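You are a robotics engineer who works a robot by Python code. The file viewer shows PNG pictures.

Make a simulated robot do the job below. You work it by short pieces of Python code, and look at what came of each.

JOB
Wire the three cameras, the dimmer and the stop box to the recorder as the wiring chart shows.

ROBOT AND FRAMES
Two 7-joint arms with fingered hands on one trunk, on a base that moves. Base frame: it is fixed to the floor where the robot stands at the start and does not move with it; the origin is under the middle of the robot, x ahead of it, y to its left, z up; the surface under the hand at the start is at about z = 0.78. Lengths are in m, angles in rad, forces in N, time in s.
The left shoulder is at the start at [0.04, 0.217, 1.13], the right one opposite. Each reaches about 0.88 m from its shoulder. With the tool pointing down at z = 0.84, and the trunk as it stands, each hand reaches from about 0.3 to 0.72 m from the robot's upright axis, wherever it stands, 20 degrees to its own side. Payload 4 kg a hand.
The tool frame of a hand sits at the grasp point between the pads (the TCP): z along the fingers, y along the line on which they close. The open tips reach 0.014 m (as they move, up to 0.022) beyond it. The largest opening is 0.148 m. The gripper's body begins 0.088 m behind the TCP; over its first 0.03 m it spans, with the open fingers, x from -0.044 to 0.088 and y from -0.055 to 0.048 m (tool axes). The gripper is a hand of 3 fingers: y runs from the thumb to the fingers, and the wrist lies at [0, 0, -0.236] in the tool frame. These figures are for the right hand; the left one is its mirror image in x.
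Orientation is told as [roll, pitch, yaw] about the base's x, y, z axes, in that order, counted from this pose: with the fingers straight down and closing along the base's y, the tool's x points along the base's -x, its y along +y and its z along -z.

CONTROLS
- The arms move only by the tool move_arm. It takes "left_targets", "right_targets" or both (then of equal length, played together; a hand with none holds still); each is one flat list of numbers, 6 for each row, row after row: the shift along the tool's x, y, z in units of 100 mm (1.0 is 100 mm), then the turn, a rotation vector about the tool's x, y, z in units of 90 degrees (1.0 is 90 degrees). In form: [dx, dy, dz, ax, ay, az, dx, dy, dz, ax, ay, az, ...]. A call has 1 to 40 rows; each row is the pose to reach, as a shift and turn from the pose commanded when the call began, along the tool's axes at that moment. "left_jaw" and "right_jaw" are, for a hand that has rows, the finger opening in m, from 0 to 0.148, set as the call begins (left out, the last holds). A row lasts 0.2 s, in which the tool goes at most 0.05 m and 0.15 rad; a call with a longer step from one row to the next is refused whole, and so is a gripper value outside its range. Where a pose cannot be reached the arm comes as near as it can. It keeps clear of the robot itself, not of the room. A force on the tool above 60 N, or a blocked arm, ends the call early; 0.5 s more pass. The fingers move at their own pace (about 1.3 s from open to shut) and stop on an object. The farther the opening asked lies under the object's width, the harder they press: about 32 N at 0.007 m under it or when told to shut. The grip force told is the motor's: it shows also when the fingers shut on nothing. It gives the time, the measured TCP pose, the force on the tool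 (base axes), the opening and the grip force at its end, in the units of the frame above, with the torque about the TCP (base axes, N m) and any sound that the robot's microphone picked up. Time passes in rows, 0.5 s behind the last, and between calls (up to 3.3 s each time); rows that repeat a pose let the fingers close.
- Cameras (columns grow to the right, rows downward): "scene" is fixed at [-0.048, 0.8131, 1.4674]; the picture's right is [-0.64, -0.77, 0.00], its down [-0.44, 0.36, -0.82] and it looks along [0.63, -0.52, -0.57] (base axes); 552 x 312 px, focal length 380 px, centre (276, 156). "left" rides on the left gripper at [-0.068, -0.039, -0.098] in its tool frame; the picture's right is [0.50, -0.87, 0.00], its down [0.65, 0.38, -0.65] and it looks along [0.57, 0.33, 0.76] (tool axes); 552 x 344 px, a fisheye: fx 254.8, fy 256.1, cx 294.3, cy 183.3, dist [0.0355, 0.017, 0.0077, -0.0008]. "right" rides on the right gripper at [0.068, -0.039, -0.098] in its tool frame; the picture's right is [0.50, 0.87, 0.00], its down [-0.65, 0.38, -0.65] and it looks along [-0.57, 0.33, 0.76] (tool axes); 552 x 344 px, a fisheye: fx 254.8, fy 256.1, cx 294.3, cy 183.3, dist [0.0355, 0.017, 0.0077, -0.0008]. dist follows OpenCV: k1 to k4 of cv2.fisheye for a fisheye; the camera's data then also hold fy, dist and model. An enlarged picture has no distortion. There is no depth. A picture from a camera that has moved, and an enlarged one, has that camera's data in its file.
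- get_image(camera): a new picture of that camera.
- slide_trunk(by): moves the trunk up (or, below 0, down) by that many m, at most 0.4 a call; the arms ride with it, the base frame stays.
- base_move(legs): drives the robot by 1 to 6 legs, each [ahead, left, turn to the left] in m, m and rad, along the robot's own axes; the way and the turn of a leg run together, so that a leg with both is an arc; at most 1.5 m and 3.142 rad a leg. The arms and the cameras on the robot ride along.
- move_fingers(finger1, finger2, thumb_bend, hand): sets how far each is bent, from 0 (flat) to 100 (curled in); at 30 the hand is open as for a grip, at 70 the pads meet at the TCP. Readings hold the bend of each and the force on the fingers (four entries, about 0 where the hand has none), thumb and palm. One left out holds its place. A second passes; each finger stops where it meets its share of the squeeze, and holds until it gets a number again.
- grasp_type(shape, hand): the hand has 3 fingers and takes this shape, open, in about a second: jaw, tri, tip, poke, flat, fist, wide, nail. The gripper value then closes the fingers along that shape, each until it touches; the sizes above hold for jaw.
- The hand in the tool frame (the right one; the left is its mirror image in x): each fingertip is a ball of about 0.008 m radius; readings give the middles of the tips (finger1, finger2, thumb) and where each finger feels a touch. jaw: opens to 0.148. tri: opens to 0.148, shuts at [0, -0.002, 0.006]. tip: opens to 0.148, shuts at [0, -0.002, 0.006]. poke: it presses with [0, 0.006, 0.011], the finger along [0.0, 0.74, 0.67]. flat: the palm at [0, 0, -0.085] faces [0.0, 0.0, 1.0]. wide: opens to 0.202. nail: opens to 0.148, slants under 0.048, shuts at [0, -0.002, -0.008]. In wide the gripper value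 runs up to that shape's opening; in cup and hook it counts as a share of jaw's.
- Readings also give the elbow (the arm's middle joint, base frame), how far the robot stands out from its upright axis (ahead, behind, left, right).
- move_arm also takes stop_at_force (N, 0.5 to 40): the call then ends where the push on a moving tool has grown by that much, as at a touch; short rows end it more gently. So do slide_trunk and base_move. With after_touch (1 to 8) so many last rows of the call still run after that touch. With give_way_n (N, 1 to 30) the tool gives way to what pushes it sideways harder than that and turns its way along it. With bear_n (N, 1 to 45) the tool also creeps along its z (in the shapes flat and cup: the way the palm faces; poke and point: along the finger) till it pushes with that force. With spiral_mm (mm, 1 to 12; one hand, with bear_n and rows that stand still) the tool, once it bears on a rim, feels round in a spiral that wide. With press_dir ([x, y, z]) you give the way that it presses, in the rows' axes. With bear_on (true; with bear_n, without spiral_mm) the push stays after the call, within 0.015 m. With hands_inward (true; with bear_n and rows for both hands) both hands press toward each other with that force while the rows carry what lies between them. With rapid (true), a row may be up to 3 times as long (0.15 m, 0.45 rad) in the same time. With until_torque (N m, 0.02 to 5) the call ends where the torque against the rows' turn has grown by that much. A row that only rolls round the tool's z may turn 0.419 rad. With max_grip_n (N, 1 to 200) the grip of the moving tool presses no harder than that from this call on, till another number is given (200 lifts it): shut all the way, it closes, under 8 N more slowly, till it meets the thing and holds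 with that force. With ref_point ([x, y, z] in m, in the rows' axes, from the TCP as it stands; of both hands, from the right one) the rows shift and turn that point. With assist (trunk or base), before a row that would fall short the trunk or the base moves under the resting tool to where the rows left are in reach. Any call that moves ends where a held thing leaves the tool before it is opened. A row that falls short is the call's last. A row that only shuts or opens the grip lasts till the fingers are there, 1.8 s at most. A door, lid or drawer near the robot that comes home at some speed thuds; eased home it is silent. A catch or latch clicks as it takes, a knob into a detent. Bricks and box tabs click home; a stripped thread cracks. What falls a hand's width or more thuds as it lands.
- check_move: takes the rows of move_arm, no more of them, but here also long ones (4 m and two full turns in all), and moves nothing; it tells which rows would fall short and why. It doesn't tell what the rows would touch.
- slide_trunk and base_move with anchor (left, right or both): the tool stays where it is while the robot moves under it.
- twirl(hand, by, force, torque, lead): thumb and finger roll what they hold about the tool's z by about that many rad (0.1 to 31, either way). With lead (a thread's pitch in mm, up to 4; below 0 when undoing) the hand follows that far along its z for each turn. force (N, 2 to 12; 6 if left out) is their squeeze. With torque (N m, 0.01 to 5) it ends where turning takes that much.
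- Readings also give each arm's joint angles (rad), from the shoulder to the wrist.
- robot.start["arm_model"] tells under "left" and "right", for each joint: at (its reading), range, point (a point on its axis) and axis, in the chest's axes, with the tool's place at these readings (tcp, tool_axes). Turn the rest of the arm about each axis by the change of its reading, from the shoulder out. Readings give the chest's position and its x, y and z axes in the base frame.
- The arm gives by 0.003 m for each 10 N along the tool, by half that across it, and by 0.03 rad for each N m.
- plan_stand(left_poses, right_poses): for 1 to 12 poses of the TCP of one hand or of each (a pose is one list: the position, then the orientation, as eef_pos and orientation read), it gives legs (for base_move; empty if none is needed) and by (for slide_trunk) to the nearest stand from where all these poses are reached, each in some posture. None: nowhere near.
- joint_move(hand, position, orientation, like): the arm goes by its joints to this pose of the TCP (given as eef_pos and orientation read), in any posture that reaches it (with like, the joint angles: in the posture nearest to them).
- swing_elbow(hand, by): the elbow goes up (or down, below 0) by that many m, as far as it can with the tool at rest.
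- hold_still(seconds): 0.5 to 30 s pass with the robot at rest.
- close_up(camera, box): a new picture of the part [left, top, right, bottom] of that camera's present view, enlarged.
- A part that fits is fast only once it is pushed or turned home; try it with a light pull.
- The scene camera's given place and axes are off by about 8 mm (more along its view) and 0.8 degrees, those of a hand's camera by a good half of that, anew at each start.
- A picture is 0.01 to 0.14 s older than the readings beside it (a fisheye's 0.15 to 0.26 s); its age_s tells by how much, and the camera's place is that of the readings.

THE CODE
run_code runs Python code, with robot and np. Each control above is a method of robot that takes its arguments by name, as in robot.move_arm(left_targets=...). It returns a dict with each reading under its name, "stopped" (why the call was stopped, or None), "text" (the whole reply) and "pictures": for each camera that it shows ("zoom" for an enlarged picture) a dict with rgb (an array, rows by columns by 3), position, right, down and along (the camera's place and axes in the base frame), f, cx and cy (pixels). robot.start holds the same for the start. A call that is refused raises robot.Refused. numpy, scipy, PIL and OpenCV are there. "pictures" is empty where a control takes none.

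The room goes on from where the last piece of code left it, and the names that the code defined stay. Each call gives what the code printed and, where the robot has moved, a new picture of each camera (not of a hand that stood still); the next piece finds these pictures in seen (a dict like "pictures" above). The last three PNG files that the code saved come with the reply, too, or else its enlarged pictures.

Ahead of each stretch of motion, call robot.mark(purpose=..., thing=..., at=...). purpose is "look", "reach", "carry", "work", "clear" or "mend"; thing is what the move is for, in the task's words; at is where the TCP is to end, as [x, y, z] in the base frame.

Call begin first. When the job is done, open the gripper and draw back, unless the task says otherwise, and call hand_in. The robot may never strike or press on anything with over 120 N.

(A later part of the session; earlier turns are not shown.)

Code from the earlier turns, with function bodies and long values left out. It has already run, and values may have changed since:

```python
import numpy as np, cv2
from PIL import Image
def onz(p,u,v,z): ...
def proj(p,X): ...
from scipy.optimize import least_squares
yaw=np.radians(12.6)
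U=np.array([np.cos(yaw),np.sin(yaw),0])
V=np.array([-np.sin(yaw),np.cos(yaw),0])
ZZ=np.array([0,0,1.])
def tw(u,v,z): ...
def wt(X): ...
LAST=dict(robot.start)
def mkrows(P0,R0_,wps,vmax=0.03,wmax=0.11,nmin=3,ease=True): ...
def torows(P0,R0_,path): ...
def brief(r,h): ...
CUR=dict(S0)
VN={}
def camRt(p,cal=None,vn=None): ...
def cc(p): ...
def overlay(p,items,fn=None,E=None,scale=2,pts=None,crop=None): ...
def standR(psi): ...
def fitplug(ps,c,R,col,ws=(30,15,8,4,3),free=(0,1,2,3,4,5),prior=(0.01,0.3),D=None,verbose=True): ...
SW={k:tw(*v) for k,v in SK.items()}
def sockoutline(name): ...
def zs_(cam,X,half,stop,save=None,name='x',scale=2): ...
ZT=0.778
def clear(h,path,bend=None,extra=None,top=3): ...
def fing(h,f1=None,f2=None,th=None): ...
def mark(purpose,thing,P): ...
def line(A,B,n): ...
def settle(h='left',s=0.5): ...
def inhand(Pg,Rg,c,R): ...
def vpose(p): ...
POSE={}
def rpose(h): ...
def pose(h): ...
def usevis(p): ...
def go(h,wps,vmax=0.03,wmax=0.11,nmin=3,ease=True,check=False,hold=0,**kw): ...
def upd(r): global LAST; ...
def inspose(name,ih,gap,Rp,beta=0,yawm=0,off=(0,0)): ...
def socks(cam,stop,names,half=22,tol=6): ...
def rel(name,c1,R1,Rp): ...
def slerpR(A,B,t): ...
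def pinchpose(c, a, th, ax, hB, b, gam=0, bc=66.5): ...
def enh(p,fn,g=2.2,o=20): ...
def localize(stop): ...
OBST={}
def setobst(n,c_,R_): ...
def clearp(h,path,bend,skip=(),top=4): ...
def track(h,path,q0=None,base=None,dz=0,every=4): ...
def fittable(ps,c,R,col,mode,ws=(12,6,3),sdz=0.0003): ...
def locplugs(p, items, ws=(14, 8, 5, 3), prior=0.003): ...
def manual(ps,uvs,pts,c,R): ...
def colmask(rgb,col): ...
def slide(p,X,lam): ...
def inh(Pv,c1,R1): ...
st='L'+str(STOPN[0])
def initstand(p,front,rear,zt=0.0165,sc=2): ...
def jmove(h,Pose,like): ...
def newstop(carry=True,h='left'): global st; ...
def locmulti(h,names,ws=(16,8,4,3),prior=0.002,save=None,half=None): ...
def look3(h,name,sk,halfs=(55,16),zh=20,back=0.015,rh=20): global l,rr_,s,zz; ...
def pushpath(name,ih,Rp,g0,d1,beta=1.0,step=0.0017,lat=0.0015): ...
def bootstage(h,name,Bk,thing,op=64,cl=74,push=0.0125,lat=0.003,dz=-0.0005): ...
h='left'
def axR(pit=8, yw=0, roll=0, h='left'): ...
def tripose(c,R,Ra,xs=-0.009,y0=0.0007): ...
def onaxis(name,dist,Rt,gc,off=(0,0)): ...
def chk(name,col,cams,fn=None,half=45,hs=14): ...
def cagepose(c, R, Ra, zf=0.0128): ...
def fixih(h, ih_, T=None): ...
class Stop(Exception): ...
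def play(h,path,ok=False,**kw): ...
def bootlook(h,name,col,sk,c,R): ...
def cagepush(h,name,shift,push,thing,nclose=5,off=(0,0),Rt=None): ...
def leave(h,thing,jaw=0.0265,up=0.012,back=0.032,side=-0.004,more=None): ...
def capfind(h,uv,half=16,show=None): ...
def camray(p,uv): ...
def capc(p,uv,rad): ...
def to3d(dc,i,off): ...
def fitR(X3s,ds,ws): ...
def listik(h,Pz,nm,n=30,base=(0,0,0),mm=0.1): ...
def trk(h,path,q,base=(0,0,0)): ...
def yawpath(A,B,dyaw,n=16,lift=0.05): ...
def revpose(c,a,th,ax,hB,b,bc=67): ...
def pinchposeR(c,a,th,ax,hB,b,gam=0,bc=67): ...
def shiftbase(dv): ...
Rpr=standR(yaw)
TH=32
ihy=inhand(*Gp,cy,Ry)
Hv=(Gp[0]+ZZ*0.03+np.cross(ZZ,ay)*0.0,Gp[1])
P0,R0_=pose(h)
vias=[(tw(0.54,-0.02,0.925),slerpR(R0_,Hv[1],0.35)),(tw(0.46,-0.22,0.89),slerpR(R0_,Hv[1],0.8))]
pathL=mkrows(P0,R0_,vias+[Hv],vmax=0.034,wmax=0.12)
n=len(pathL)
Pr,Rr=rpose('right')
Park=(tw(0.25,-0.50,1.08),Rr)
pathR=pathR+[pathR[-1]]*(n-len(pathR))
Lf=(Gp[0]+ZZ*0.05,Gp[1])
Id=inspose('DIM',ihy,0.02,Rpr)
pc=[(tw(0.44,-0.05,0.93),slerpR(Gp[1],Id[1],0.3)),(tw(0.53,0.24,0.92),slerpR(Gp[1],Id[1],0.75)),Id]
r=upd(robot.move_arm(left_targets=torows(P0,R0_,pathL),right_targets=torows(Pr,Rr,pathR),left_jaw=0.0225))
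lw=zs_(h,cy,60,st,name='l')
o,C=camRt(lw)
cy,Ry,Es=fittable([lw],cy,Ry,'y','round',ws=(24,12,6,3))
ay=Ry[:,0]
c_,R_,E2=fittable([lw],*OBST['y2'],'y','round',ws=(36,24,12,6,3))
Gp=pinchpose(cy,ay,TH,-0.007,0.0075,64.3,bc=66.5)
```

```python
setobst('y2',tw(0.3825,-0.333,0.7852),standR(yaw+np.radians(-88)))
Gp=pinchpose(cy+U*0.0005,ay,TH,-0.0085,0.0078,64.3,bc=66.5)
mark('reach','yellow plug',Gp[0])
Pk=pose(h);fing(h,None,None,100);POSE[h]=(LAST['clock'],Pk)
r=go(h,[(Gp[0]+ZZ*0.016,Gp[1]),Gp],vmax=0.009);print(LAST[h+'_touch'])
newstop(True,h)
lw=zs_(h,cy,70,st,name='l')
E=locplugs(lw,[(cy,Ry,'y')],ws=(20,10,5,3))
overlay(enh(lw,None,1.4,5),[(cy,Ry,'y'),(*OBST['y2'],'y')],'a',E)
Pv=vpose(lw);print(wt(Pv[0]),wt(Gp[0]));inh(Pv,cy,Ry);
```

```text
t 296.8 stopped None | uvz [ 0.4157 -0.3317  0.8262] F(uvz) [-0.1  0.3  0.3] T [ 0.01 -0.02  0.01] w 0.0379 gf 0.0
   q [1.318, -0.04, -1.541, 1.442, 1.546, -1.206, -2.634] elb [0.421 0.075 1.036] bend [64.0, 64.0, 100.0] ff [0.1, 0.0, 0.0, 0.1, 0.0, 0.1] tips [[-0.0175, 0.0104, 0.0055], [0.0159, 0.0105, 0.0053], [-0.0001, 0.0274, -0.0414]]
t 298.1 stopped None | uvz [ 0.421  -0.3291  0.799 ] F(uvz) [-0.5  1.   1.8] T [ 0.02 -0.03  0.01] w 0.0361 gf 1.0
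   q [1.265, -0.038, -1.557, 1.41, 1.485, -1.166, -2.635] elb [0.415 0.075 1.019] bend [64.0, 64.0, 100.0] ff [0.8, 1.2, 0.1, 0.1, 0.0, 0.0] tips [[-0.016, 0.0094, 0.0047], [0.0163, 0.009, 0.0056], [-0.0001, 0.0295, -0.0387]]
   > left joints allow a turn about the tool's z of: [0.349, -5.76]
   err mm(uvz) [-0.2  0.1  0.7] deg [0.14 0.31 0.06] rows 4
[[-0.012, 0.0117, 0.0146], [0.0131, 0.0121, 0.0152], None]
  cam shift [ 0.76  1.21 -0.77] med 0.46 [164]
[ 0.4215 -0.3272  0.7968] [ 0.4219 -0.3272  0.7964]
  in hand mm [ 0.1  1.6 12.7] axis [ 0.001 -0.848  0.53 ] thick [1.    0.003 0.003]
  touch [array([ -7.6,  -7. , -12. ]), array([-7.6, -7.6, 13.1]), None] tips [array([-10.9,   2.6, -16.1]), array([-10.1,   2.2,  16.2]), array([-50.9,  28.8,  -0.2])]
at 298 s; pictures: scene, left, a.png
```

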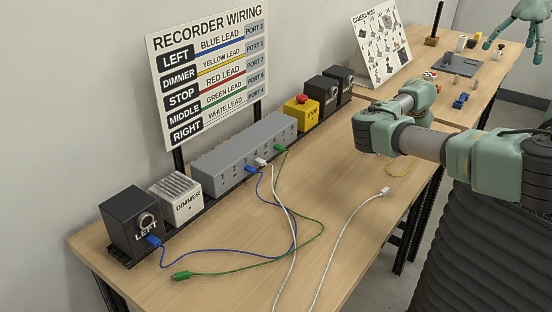

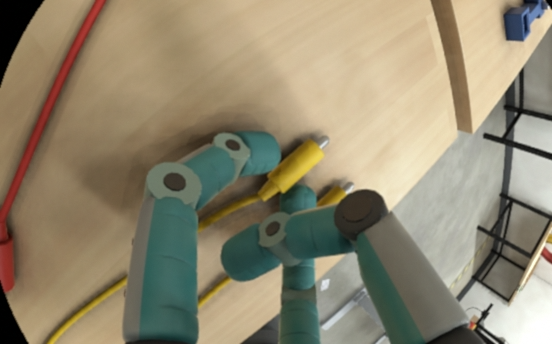

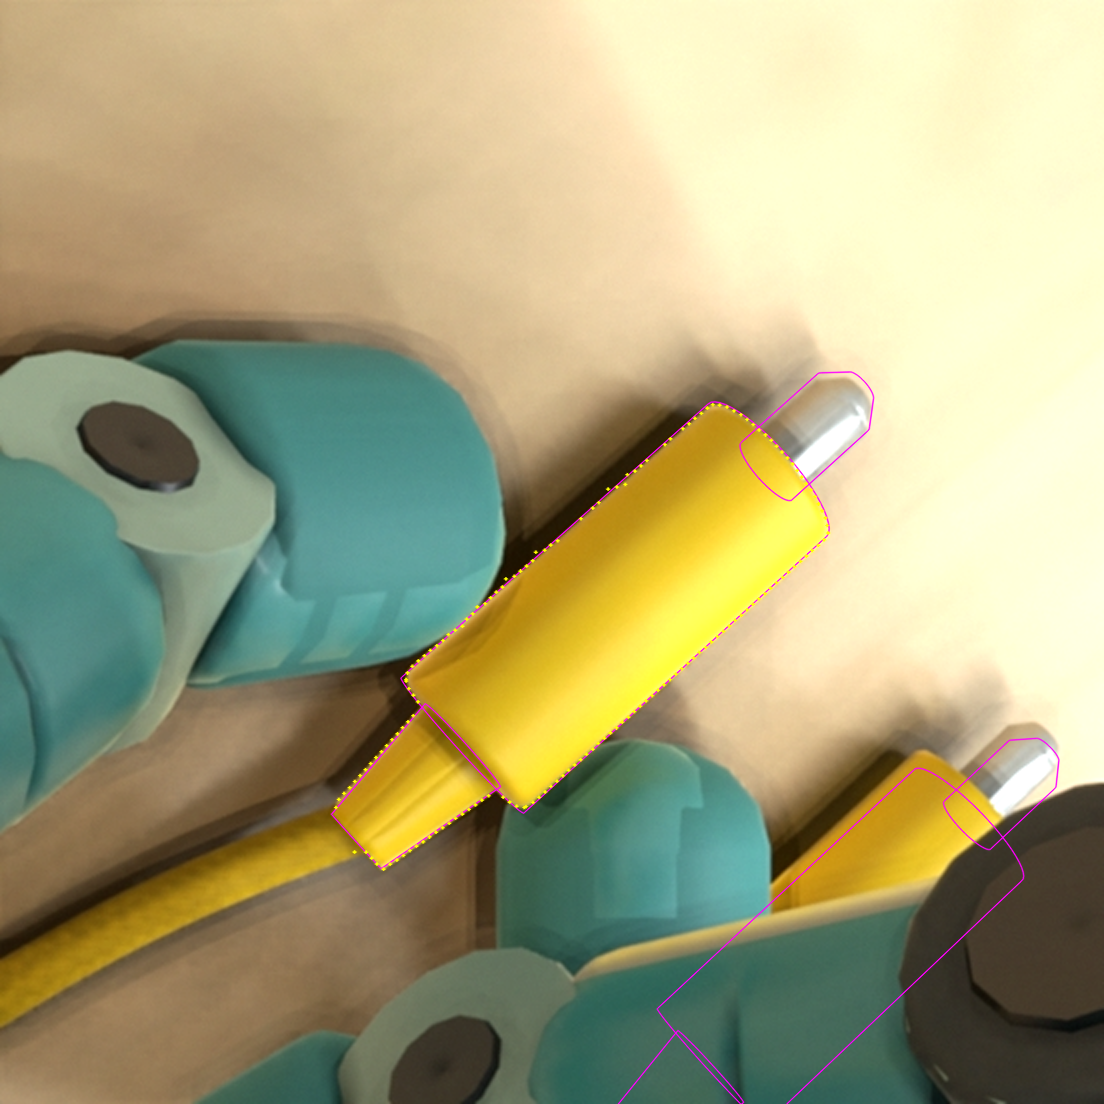

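```python
usevis(lw);P0,R0_=pose(h)
r=play(h,[(P0-ZZ*0.0018,R0_)]);Pk=pose(h)
fing(h,70,70);print(LAST[h+'_touch']);POSE[h]=(LAST['clock'],Pk)
def held(h,col,c,R,half=70):
    global lw
    newstop(True,h);lw=zs_(h,c,half,st,name='l')
    c1,R1,Es=fitplug([lw],c,R,col,ws=(24,14,9,6,4,3),prior=(0.004,0.2))
    overlay(enh(lw,None,1.3,5),[(c1,R1,col)],'a',Es[0]);ih_=inh(vpose(lw),c1,R1);print('  world',wt(c1),wt(R1[:,0]));return c1,R1,ih_
c1,R1,ih=held(h,'y',cy+ay*0.002,Ry)
```

```text
visual-read tcp mm [ 0.5  1.9 -2.2] [-0.04 -0.03 -0.13]
t 298.8 stopped None | uvz [ 0.4204 -0.3281  0.798 ] F(uvz) [0.3 1.1 4.9] T [0.04 0.   0.02] w 0.036 gf 2.2
   q [1.264, -0.038, -1.557, 1.412, 1.482, -1.166, -2.632] elb [0.414 0.079 1.018] bend [65.0, 65.0, 100.0] ff [2.4, 2.4, 0.0, 0.0, 0.1, 0.1] tips [[-0.0168, 0.0074, 0.0049], [0.0163, 0.0074, 0.0053], [-0.0001, 0.0295, -0.0387]]
   > left joints allow a turn about the tool's z of: [0.349, -5.76]
   err mm(uvz) [-0.6  1.   0.8] deg [ 0.   -0.06 -0.1 ] rows 1
t 299.7 stopped None | uvz [ 0.4208 -0.3293  0.7992] F(uvz) [-0.7  0.3  6.4] T [-0.01  0.    0.  ] w 0.0382 gf 6.1
   q [1.264, -0.038, -1.557, 1.412, 1.484, -1.166, -2.634] elb [0.413 0.079 1.017] bend [66.0, 67.0, 100.0] ff [5.6, 6.4, 0.1, 0.0, 0.0, 0.0] tips [[-0.0123, 0.0041, 0.0087], [0.0122, 0.0055, 0.0079], [-0.0001, 0.0295, -0.0387]]
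[[-0.0078, 0.0081, 0.0129], [0.0075, 0.0069, 0.0126], None]
  fit n [141] med px 0.24 sd(mm,deg) [ 0.05  0.16  0.1  11.47  0.47  0.77]
  in hand mm [-2.  -2.4 13.6] axis [-0.018 -0.85   0.526] thick [ 1.    -0.013  0.013]
  touch [array([-9.1, -4.9, -5.9]), array([-8.6, -4. ,  9.4]), None] tips [array([ -7.9,   0.7, -10.4]), array([-9.9,  0.8, 14. ]), array([-54.6,  27.7,   0.8])]
  world [ 0.4224 -0.3358  0.7859] [ 0.0602 -0.9982  0.0037]
at 300 s; pictures: scene, a.png
```

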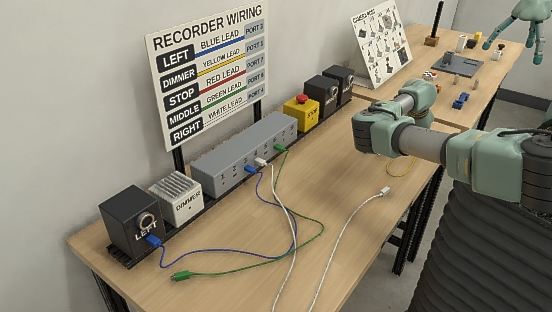

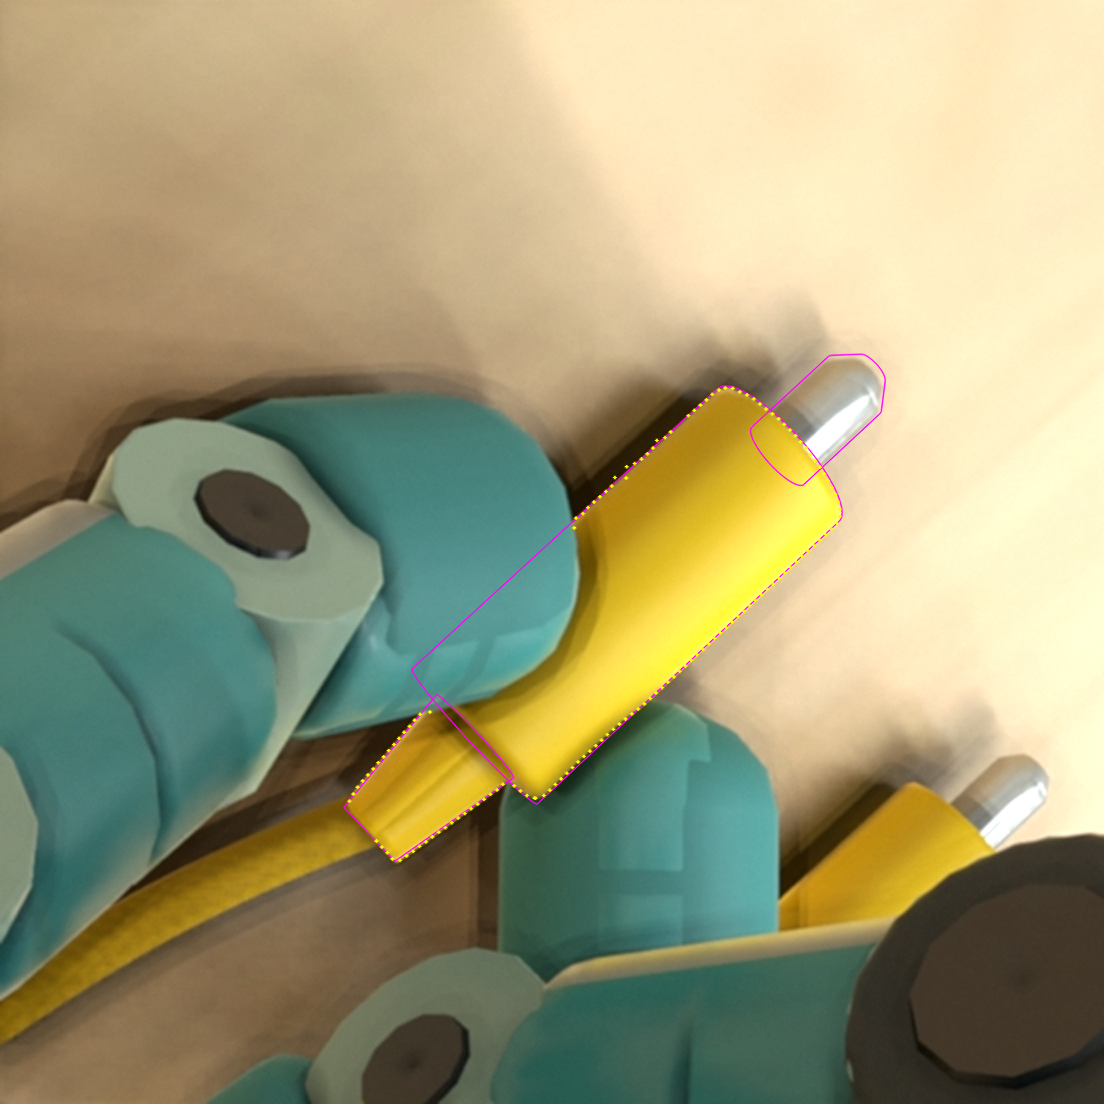

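```python
Pk=pose(h);fing(h,73,73);print(LAST[h+'_touch']);POSE[h]=(LAST['clock'],Pk)
c1,R1,ih=held(h,'y',c1,R1)
```

```text
t 300.5 stopped None | uvz [ 0.4212 -0.3291  0.7956] F(uvz) [0.  0.2 0.4] T [-0.01  0.01 -0.01] w 0.0375 gf 7.5
   q [1.26, -0.038, -1.559, 1.408, 1.48, -1.164, -2.635] elb [0.417 0.076 1.013] bend [69.0, 68.0, 100.0] ff [6.9, 7.1, 0.0, 0.1, 0.1, 0.0] tips [[-0.011, 0.0018, 0.0055], [0.0121, 0.0023, 0.0064], [-0.0001, 0.0295, -0.0387]]
[[-0.0064, 0.0026, 0.0074], [0.0056, 0.0031, 0.0073], None]
  fit n [133] med px 0.28 sd(mm,deg) [ 0.06  0.15  0.1  11.47  0.55  0.84]
  in hand mm [-1.9 -5.1 12.5] axis [-0.027 -0.851  0.525] thick [ 1.    -0.021  0.018]
  touch [array([-9. ,  0.3, -4.8]), array([-9.9,  0.1,  7.2]), None] tips [array([-9.2,  2.3, -9.4]), array([-9.8,  1.4, 13.7]), array([-56.3,  25.4,   0.1])]
  world [ 0.4229 -0.339   0.7852] [ 0.071  -0.9975  0.0031]
at 301 s; pictures: scene, a.png
```

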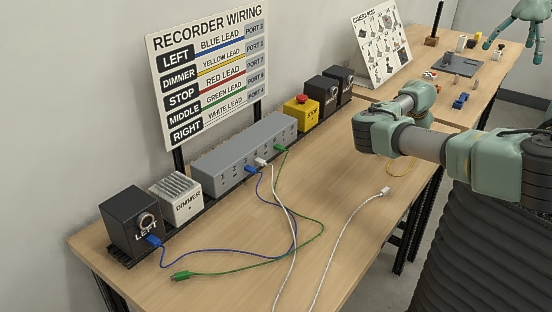

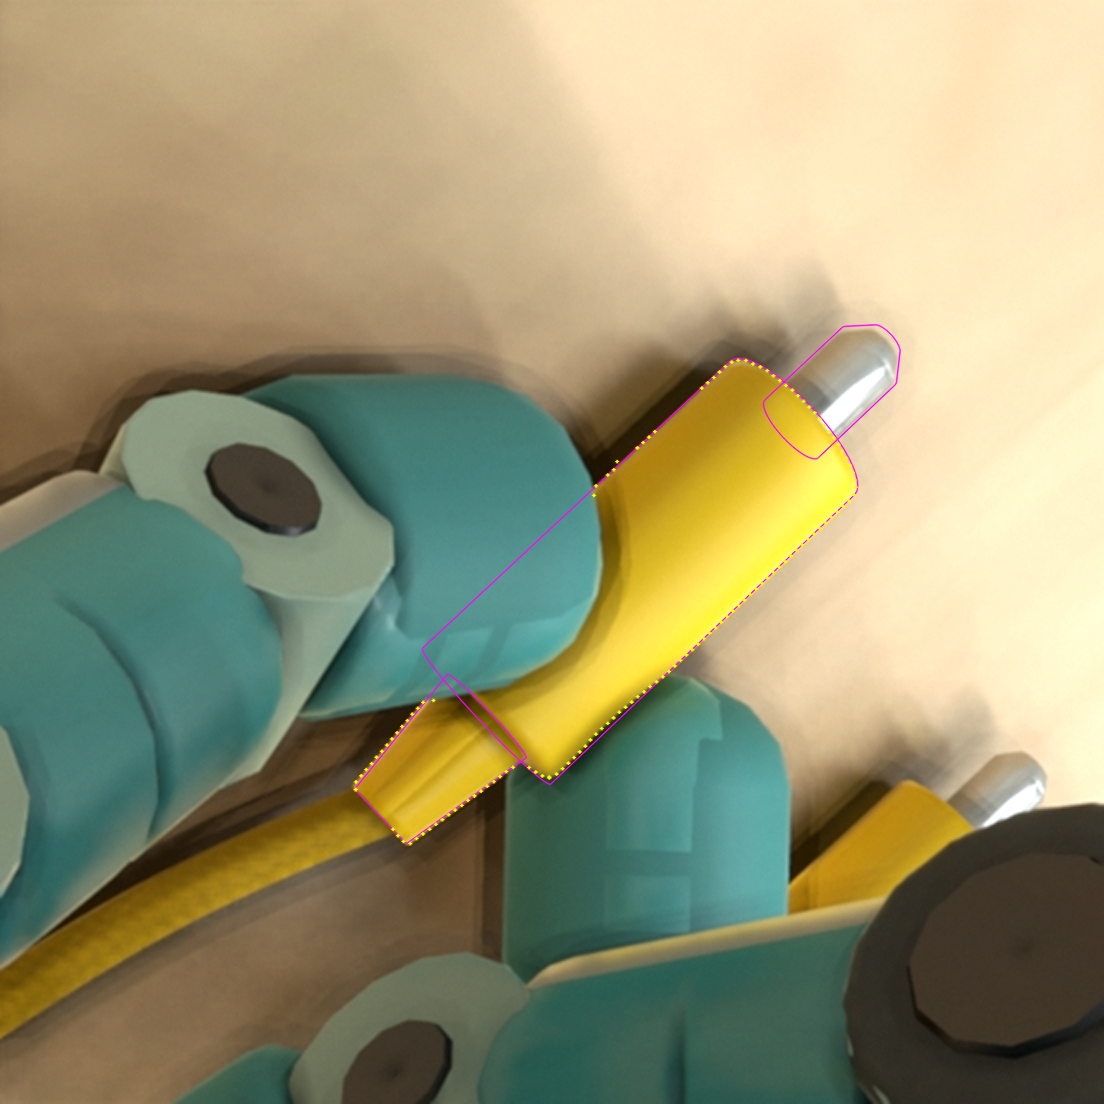

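```python
ih=fixih(h,ih)
def upright(ih_,h='left'):
    # round plug: choose its frame so that z lies along the pinch
    x_=ih_[1][:,0];z_=np.array([1.,0,0]);z_-=x_*(z_@x_);z_/=np.linalg.norm(z_);return ih_[0],np.stack([x_,np.cross(z_,x_),z_],1)
ih=upright(ih);print(ih[0]*1000,ih[1].round(3),Rpr.round(2))
Rp=Rpr
P0,R0_=pose(h);Lf=(P0+ZZ*0.03,R0_)
I5=inspose('DIM',ih,0.006,Rp);I25=inspose('DIM',ih,0.03,Rp,off=(-0.003,0.008))
wps=[Lf,(tw(0.43,-0.26,0.885),slerpR(R0_,I5[1],0.05)),(tw(0.445,-0.08,0.905),slerpR(R0_,I5[1],0.3)),(tw(0.48,0.08,0.905),slerpR(R0_,I5[1],0.55)),(tw(0.56,0.28,0.89),slerpR(R0_,I5[1],0.85)),I25,I5]
path=go(h,wps,vmax=0.036,wmax=0.11,check=True);track(h,path,every=6);clearp(h,path[2:],[69,68,100],skip=('y1',));print(wt(I5[0]),wt(I5[1][:,2]))
```

```text
slide 2.2 mm
[-0.6789 -4.483  14.3006] [[-0.027  0.     1.   ]
 [-0.851 -0.525 -0.023]
 [ 0.525 -0.851  0.014]] [[ 0.97  0.    0.23]
 [ 0.23  0.   -0.97]
 [ 0.    1.    0.  ]]
28 rows: every row is in reach
left fingertips at the last pose, as now bent (base frame): [[0.567, 0.544, 0.839], [0.572, 0.521, 0.839], [0.524, 0.523, 0.863]]
    5 [ 1.44  0.23 -1.54  1.83  1.57 -1.3  -2.3 ] elb [0.45 0.17 1.09] m 0.64 dq 0.11
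    11 [ 1.49  0.74 -1.58  2.32  1.47 -1.44 -1.78] elb [0.42 0.35 1.11] m 0.19 dq 0.09
    17 [ 1.47  1.24 -1.57  2.35  1.44 -1.39 -1.79] elb [0.31 0.49 1.12] m 0.16 dq 0.07
    23 [ 1.41  1.39 -1.58  1.9   1.43 -1.18 -2.02] elb [0.26 0.53 1.12] m 0.61 dq 0.11
    27 [ 1.37  1.25 -1.58  1.53  1.48 -1.05 -2.23] elb [0.3 0.5 1.1] m 0.77 dq 0.05
   plugs mm: [('y2', 40.6, 'f2tip', 0), ('inLEFT', 79.0, 'f1pip', 25), ('g2', 88.5, 'f1pip', 25), ('r2', 92.5, 'f1tip', 4)]
   clearance mm: [('dim', np.float64(31.2), 'thpip', 25), ('table', np.float64(46.9), 'f2tip', 25), ('LEFT', np.float64(48.8), 'cam', 25)]
[0.679  0.3868 0.8439] [ 0.5252 -0.0143 -0.8509]
at 301 s; pictures: scene
```

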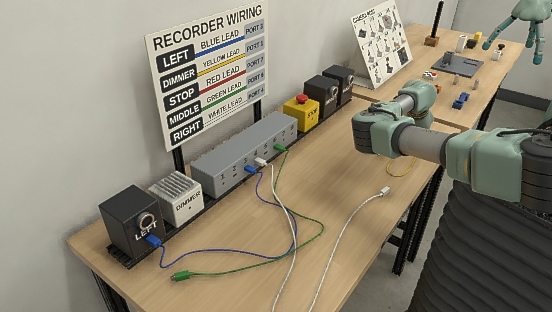

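```python
mark('carry','yellow plug to the dimmer',I5[0])
r=play(h,path);OBST.pop('y1',None);print(LAST[h+'_touch'])
newstop(False,h);socks(h,st,['DIM',1,2]);localize(st)
X=SW['DIM']-U*0.015
l=zs_(h,X,60,st,name='l');s=zs_('scene',X,16,'S',name='s');zz=zs_(h,SW['DIM']-U*0.004,20,st)
Pv=vpose(l);c_,R_=Pv[0]+Pv[1]@ih[0],Pv[1]@ih[1]
overlay(enh(l,None,1.4,5),[(c_,R_,'y')],'a',pts=[sockoutline('DIM')]);overlay(enh(s,None,1.4,5),[(c_,R_,'y')],'b',pts=[sockoutline('DIM')])
```

```text
t 307.5 stopped None | uvz [0.6787 0.3846 0.8453] F(uvz) [ 0.1  0.4 -0.2] T [-0.03 -0.01 -0.02] w 0.037 gf 6.4
   q [1.398, 1.271, -1.593, 1.564, 1.471, -1.068, -2.201] elb [0.301 0.501 1.1  ] bend [69.0, 68.0, 100.0] ff [6.7, 6.5, 0.0, 0.0, 0.1, 0.0] tips [[-0.0101, 0.0039, 0.0065], [0.0118, 0.0028, 0.0053], [-0.0001, 0.0295, -0.0387]]
   > left joints allow a turn about the tool's z of: [0.698, -5.236]
   err mm(uvz) [ 0.1 -0.4  0.9] deg [ 0.29 -0.19 -0.17] rows 28
[[-0.0053, 0.0035, 0.0065], [0.0067, 0.0043, 0.0084], None]
  s DIM [ 4.4 29.9]  s 1 None  s 2 None
  loc L103 [-0.2 -1.5 -0.2] [ 0.11 -0.02 -0.02] res 0.4
at 308 s; pictures: scene, left, a.png, b.png
```

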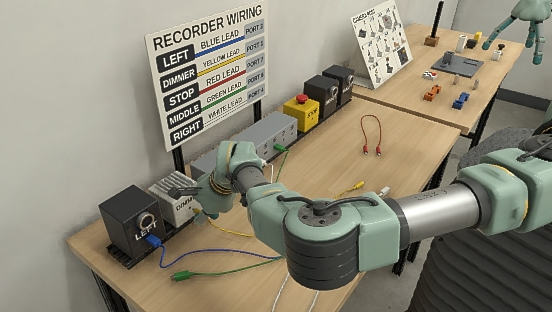

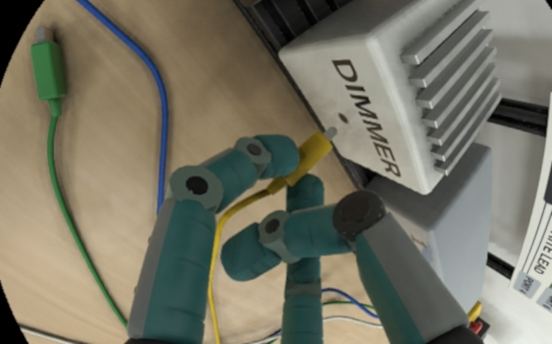

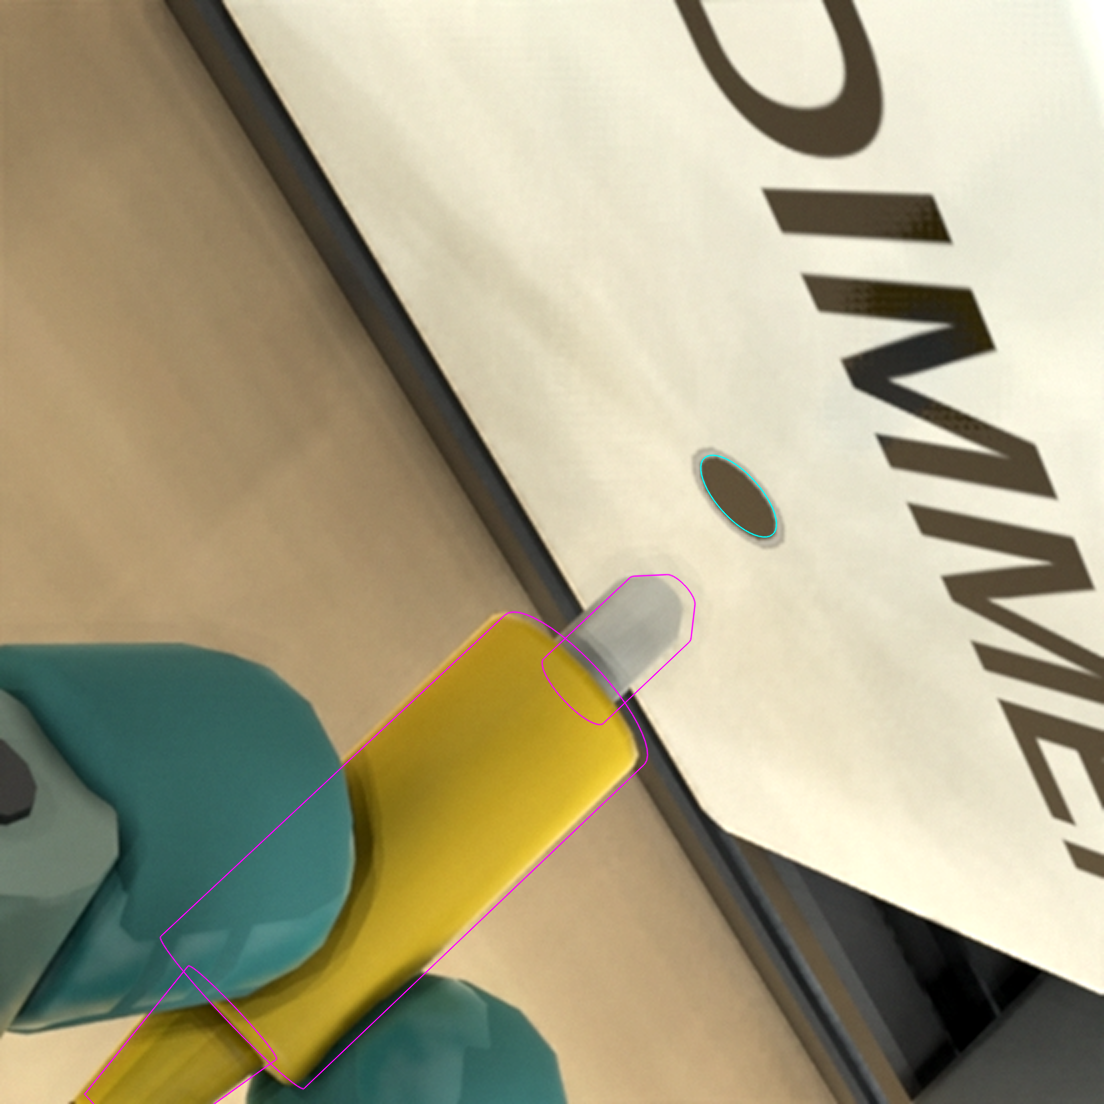

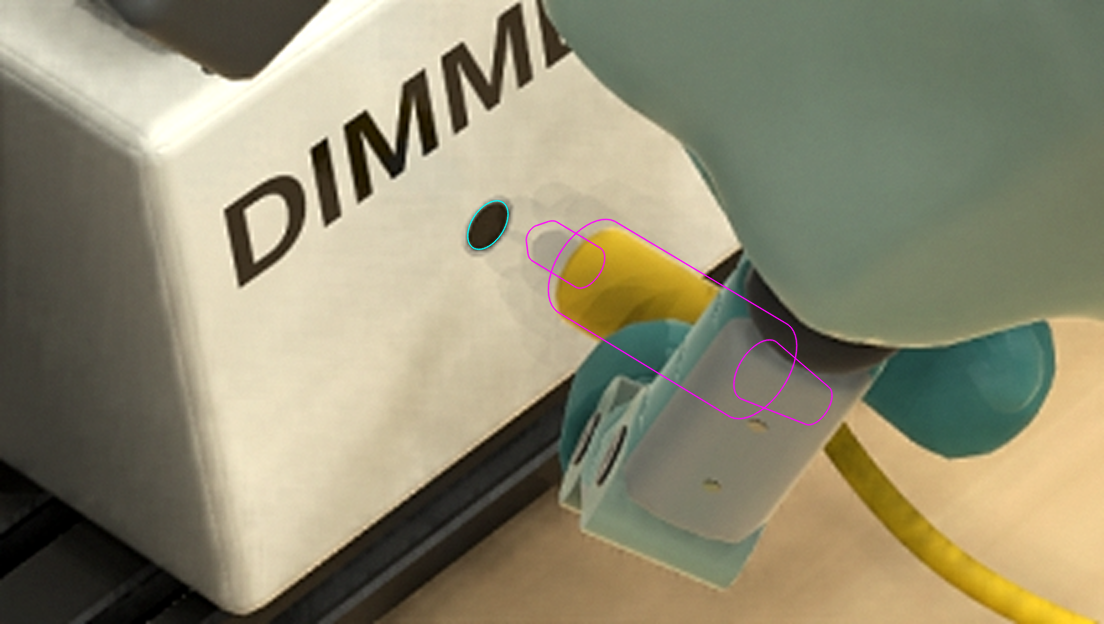

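```python
def ortho(p,name,hv=0.05,z0=-0.035,z1=0.058,res=0.0002):
    vv=np.arange(hv,-hv,-res);zz_=np.arange(z1,z0,-res);VV,ZG=np.meshgrid(vv,zz_);X=SW[name]+VV.reshape(-1,1)*V+ZG.reshape(-1,1)*ZZ
    uv=proj(cc(p),X).astype(np.float32).reshape(*VV.shape,2);return cv2.remap(p['rgb'],uv[...,0],uv[...,1],cv2.INTER_CUBIC)
lf=zs_(h,SW['DIM']+ZZ*0.012,95,st,name='lf');sf=zs_('scene',SW['DIM']+ZZ*0.012,26,'S',name='sf')
A_,B_=ortho(lf,'DIM'),ortho(sf,'DIM')
Image.fromarray(np.hstack([A_,B_,(A_//2+B_//2)])).save('a.png')
```

```text
at 308 s; pictures: a.png
```

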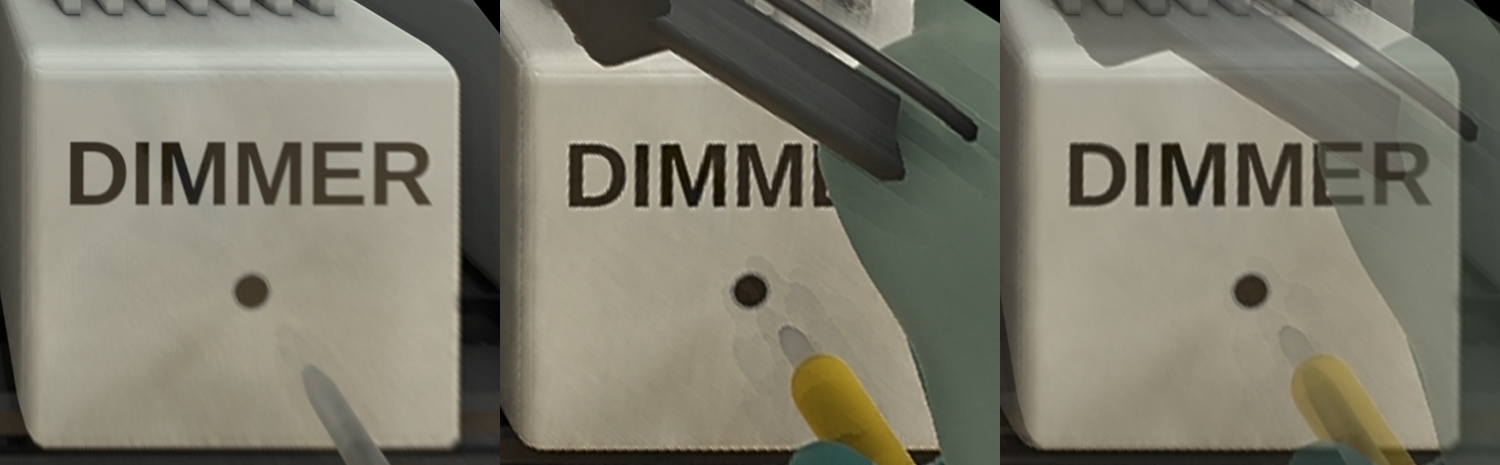

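```python
def faceloc(p,ref,name,boxes,it=2,prior=0.003,**kw):
    hv,z1,res=kw.get('hv',0.05),kw.get('z1',0.058),0.0002
    g=lambda I:cv2.GaussianBlur(I.astype(np.float32).mean(2),(0,0),2.0)
    Bg=g(ref)
    for _ in range(it):
        Ag=g(ortho(p,name,**kw));obs=[]
        for x0,y0,x1,y1 in boxes:
            m=18;xa,ya=max(0,x0-m),max(0,y0-m);R_=cv2.matchTemplate(Ag[ya:y1+m,xa:x1+m],Bg[y0:y1,x0:x1],cv2.TM_CCOEFF_NORMED);j,i=np.unravel_index(R_.argmax(),R_.shape)
            sp=lambda a_,k:0 if k==0 or k==len(a_)-1 else 0.5*(a_[k-1]-a_[k+1])/(a_[k-1]-2*a_[k]+a_[k+1])
            dx,dy=xa+i+sp(R_[j],i)-x0,ya+j+sp(R_[:,i],j)-y0;cx_,cy_=(x0+x1)/2,(y0+y1)/2
            f3=lambda a_,b_:SW[name]+V*(hv-a_*res)+ZZ*(z1-b_*res);obs.append((f3(cx_,cy_),f3(cx_+dx,cy_+dy),R_.max(),dx,dy))
        o,C=camRt(p)
        def f(d):
            rs=[]
            for Xt,Xs,sc,*_ in obs:
                dr=Xs-o;o2=o+d;Xn=o2+dr*((SW[name]-o2)@U)/(dr@U);rs+=[(Xn-Xt)@V/0.00015,(Xn-Xt)[2]/0.00015]
            return np.r_[rs,d/prior]
        r_=least_squares(f,np.zeros(3),x_scale=1e-3,loss='soft_l1');VN[p['stop']][:3]+=C.T@r_.x
        print('  faceloc',wt(r_.x*1000).round(2),'res',np.abs(r_.fun[:-3]).max().round(1),[(round(float(a_[2]),2),round(float(a_[3]),1),round(float(a_[4]),1)) for a_ in obs])
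DIMBOX=[(55,130,130,220),(130,130,225,220),(225,130,300,220),(220,260,280,320),(25,400,90,462)]
DIMREF=B_
faceloc(lf,DIMREF,'DIM',DIMBOX)
# tie the socket to the scene's view of it
c1,R1,Es=fitplug([l,s],c_,R_,'y',ws=(14,9,6,4,3),prior=(0.004,0.1));rel('DIM',c1,R1,Rp)
Pv=vpose(l);ih1=upright(inh(Pv,c1,R1));print(wt(Pv[0]),wt(rpose(h)[0]))
ih2=upright(fixih(h,ih1));rel('DIM',Pv[0]+Pv[1]@ih2[0],Pv[1]@ih2[1],Rp)
overlay(enh(l,None,1.4,5),[(c1,R1,'y')],'a',Es[0],pts=[sockoutline('DIM')]);overlay(enh(s,None,1.4,5),[(c1,R1,'y'),(Pv[0]+Pv[1]@ih2[0],Pv[1]@ih2[1],'y')],'b',Es[1],pts=[sockoutline('DIM')])
```

```text
faceloc [-0.13  0.28 -0.16] res 6.3 [(1.0, 0.8, -2.0), (0.99, 0.3, -2.2), (0.99, -0.2, -2.0), (0.99, 1.0, 0.2), (0.99, 5.8, -2.4)]
  faceloc [-0.01  0.01  0.01] res 5.8 [(1.0, -0.1, -0.2), (0.99, -0.4, -0.3), (0.99, -0.8, -0.2), (0.99, 0.4, 2.3), (0.99, 4.4, 0.0)]
  fit n [138, 37] med px 0.32 sd(mm,deg) [0.08 0.17 0.11 5.73 0.44 0.67]
tip - socket (u,v,z) mm [-7.46 -1.79 -0.57]  roll/pitch/yaw deg [ 0.2  1.  -0.4]
  in hand mm [-0.1 -3.8 15.6] axis [-0.016 -0.84   0.542] thick [ 1.    -0.014  0.008]
  touch [array([-10.9,   3.7,  -5.4]), array([-10.8,   1.6,   6.6]), None] tips [array([-11.2,   3.5, -10.2]), array([-11.3,   5.1,  11.7]), array([-57.4,  27.5,  -1. ])]
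[0.6775 0.3857 0.8451] [0.6787 0.3846 0.8453]
  slide 1.1 mm
tip - socket (u,v,z) mm [-7.23 -2.38 -1.49]  roll/pitch/yaw deg [ 0.2  1.  -0.4]
at 308 s; pictures: a.png, b.png
```

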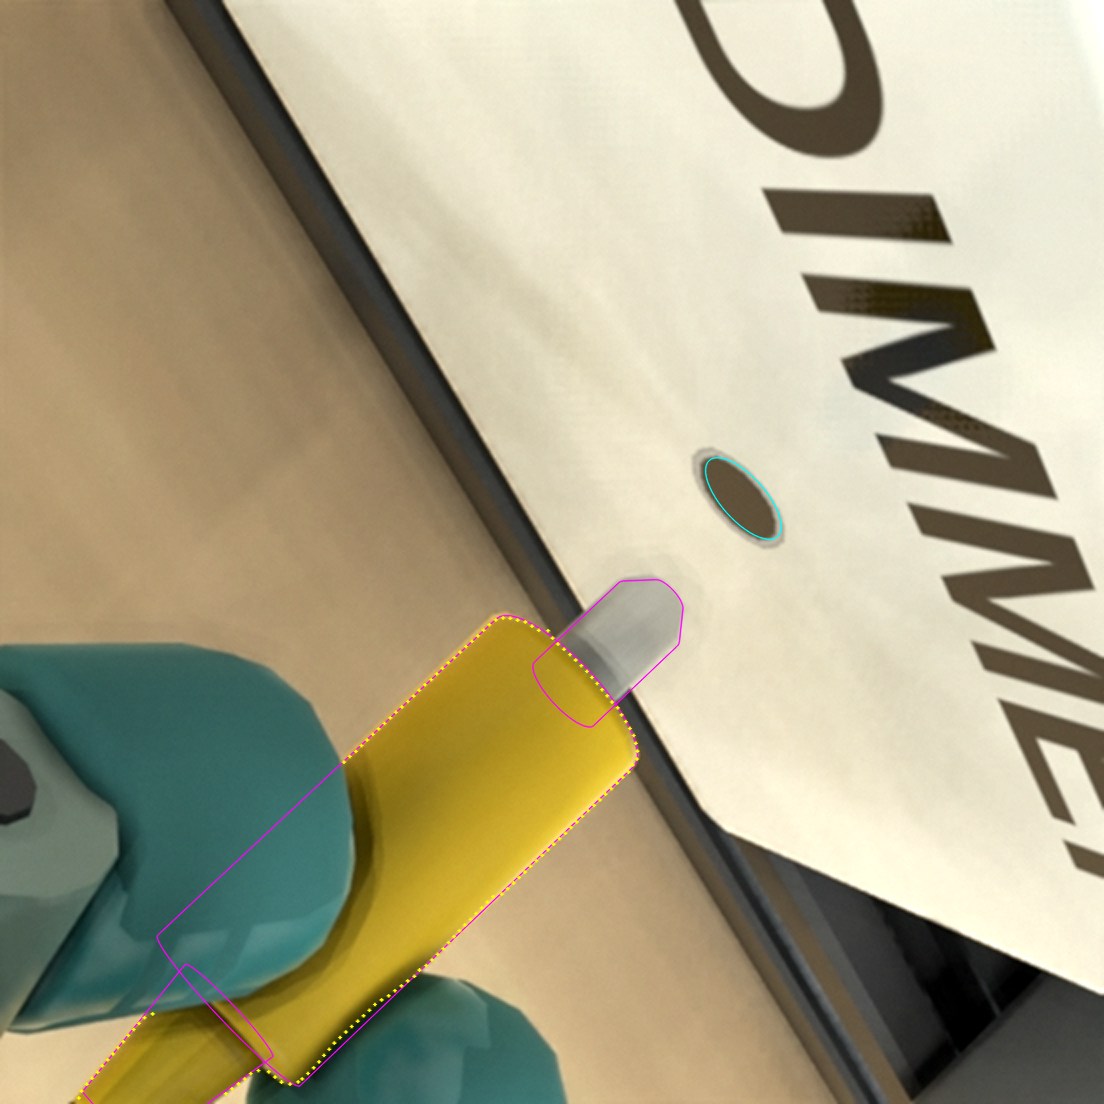

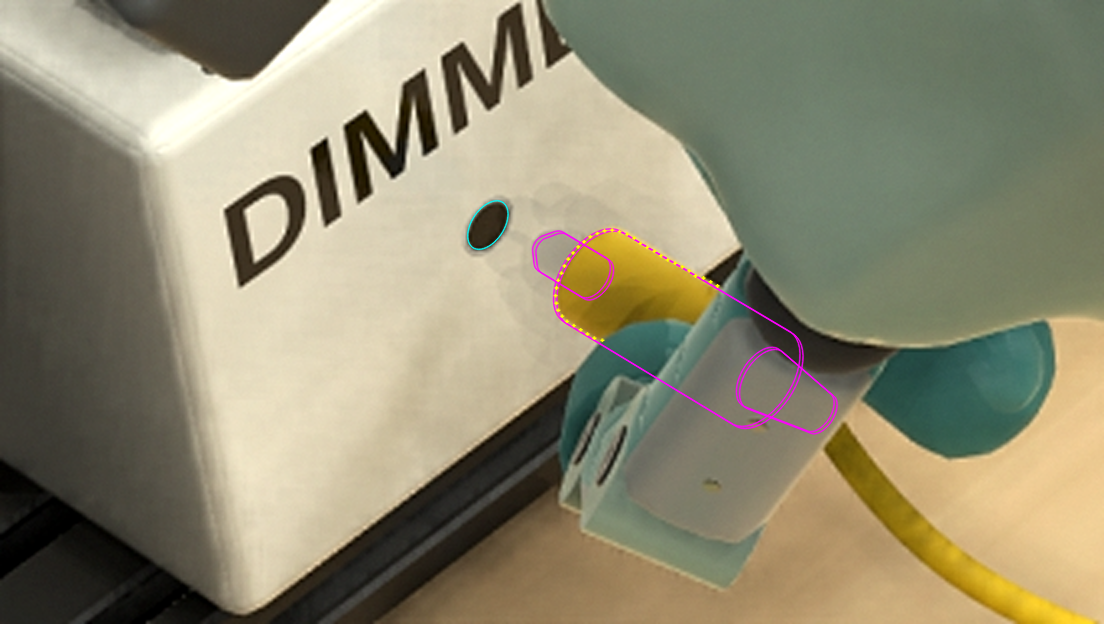

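```python
usevis(l)
ih=((ih1[0]*0.6+ih2[0]*0.4),ih1[1])
A=inspose('DIM',ih,0.003,Rp);B=inspose('DIM',ih,-0.0045,Rp)
path=[A,A]+line(A,B,5)
mark('work','yellow plug into the dimmer',B[0])
r=play(h,path);print(LAST[h+'_touch'])
def roundlook(h,name,col,ih,ref=None,boxes=None,sk=None,c0=None):
    global l,s,lf
    newstop(True,h);X=SW[name]-U*0.015
    if ref is not None: lf=zs_(h,SW[name]+ZZ*0.012,95,st,name='lf');faceloc(lf,ref,name,boxes)
    else: socks(h,st,sk);localize(st)
    l=zs_(h,X,60,st,name='l');s=zs_('scene',X,16,'S',name='s');Pv=vpose(l)
    c_,R_=(Pv[0]+Pv[1]@ih[0],Pv[1]@ih[1]) if c0 is None else c0
    c1,R1,Es=fitplug([l,s],c_,R_,col,ws=(14,9,6,4,3),prior=(0.004,0.1));rel(name,c1,R1,Rp);ih1=upright(inh(Pv,c1,R1));print('  vis',wt(Pv[0]),'read',wt(rpose(h)[0]))
    overlay(enh(l,None,1.4,5),[(c1,R1,col)],'a',Es[0],pts=[sockoutline(name)]);overlay(enh(s,None,1.4,5),[(c1,R1,col)],'b',Es[1],pts=[sockoutline(name)]);return c1,R1,ih1
DIMBOX=DIMBOX[:3]+DIMBOX[4:]
c2,R2,ih3=roundlook(h,'DIM','y',ih,DIMREF,DIMBOX[:3])
```

```text
visual-read tcp mm [-1.2  1.2 -0.2] [-0.04 -0.15  0.06]
t 309.5 stopped stopped in row 7 (left hand): the held thing left the tool; the commanded pose is now the measured one | uvz [0.6865 0.3872 0.8451] F(uvz) [ 0.7  0.7 -0.6] T [-0.01 -0.01  0.04] w 0.0346 gf 0.0
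   q [1.389, 1.26, -1.585, 1.527, 1.473, -1.033, -2.236] elb [0.302 0.5   1.098] bend [72.0, 71.0, 100.0] ff [0.0, 0.1, 0.0, 0.0, 0.1, 0.1] tips [[-0.0052, 0.0024, 0.0033], [0.0066, 0.0028, 0.0036], [-0.0001, 0.0295, -0.0387]]
   > left joints allow a turn about the tool's z of: [0.698, -5.236]
   > stopped in row 7 (left hand): the held thing left the tool; the commanded pose is now the measured one
   err mm(uvz) [-3.9  0.8 -0.5] deg [-0.01  0.3   0.23] rows 7
Traceback (most recent call last):
  File "code300", line 6, in <module>
    r=play(h,path);print(LAST[h+'_touch'])
  File "code274", line 5, in play
    if r['stopped'] and not ok: raise Stop(r['stopped'])
                                ^^^^^^^^^^^^^^^^^^^^^^^^
Stop: stopped in row 7 (left hand): the held thing left the tool; the commanded pose is now the measured one
at 310 s; pictures: scene, left
```

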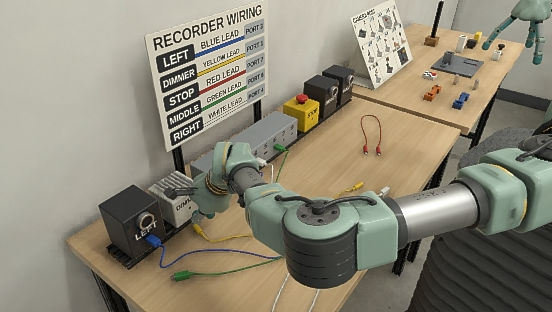

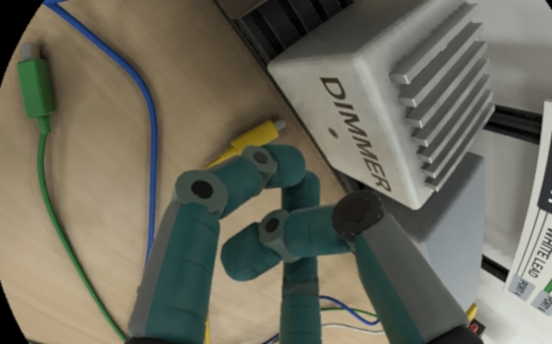

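```python
settle(h)
newstop(True,h);lf=zs_(h,SW['DIM']+ZZ*0.012,95,st,name='lf');faceloc(lf,DIMREF,'DIM',DIMBOX[:3] if 'DIMBOX' in globals() else None)
print(wt(vpose(lf)[0]))
Lp={**CUR[h],'cam':h,'stop':st}
a1=onz(cc(Lp),281,125,ZT+0.0068);a2=onz(cc(Lp),232,147,ZT+0.0068);print(wt(a1),wt(a2))
a_=a1-a2;a_/=np.linalg.norm(a_);c_=a1-a_*0.02;R_=standR(np.arctan2(a_[1],a_[0]))
lw=zs_(h,c_,55,st,name='l');c_,R_,Es=fittable([lw],c_,R_,'y','round',ws=(24,12,6,3));setobst('y1',c_,R_)
overlay(enh(lw,None,1.4,5),[(c_,R_,'y')],'a',Es[0])
S0={**CUR['scene'],'cam':'scene'};c_=onz(cc(S0),358,186,ZT+0.0068);print(wt(c_))
sw=zs_('scene',c_,22,'S');Image.fromarray(cv2.resize(sw['rgb'],None,fx=2,fy=2)).save('b.png')
```

```text
t 310.1 stopped None | uvz [0.6865 0.3873 0.8452] F(uvz) [-0.8 -0.1 -0.5] T [0.01 0.01 0.01] w 0.0349 gf 0.0
   q [1.389, 1.26, -1.585, 1.527, 1.473, -1.033, -2.236] elb [0.302 0.5   1.098] bend [72.0, 71.0, 100.0] ff [0.1, 0.0, 0.1, 0.0, 0.0, 0.0] tips [[-0.0052, 0.0024, 0.0033], [0.0066, 0.0028, 0.0036], [-0.0003, 0.0285, -0.0402]]
  faceloc [-1.43 -1.18  1.3 ] res 0.2 [(0.98, -11.5, -5.5), (0.98, -13.8, -5.8), (0.98, -16.3, -5.8)]
  faceloc [-0.09  0.1   0.15] res 0.2 [(0.99, 0.1, 0.1), (0.99, 0.1, -0.1), (0.99, -0.2, -0.1)]
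[0.6863 0.3884 0.8452]
[0.7112 0.3899 0.7852] [0.6758 0.4021 0.7852]
  table fit uvz [0.6919 0.3957 0.7852] yaw -18.2 dz 0.0 n [97] med 1.47
[0.4596 0.0123 0.7852]
at 310 s; pictures: scene, a.png, b.png
```

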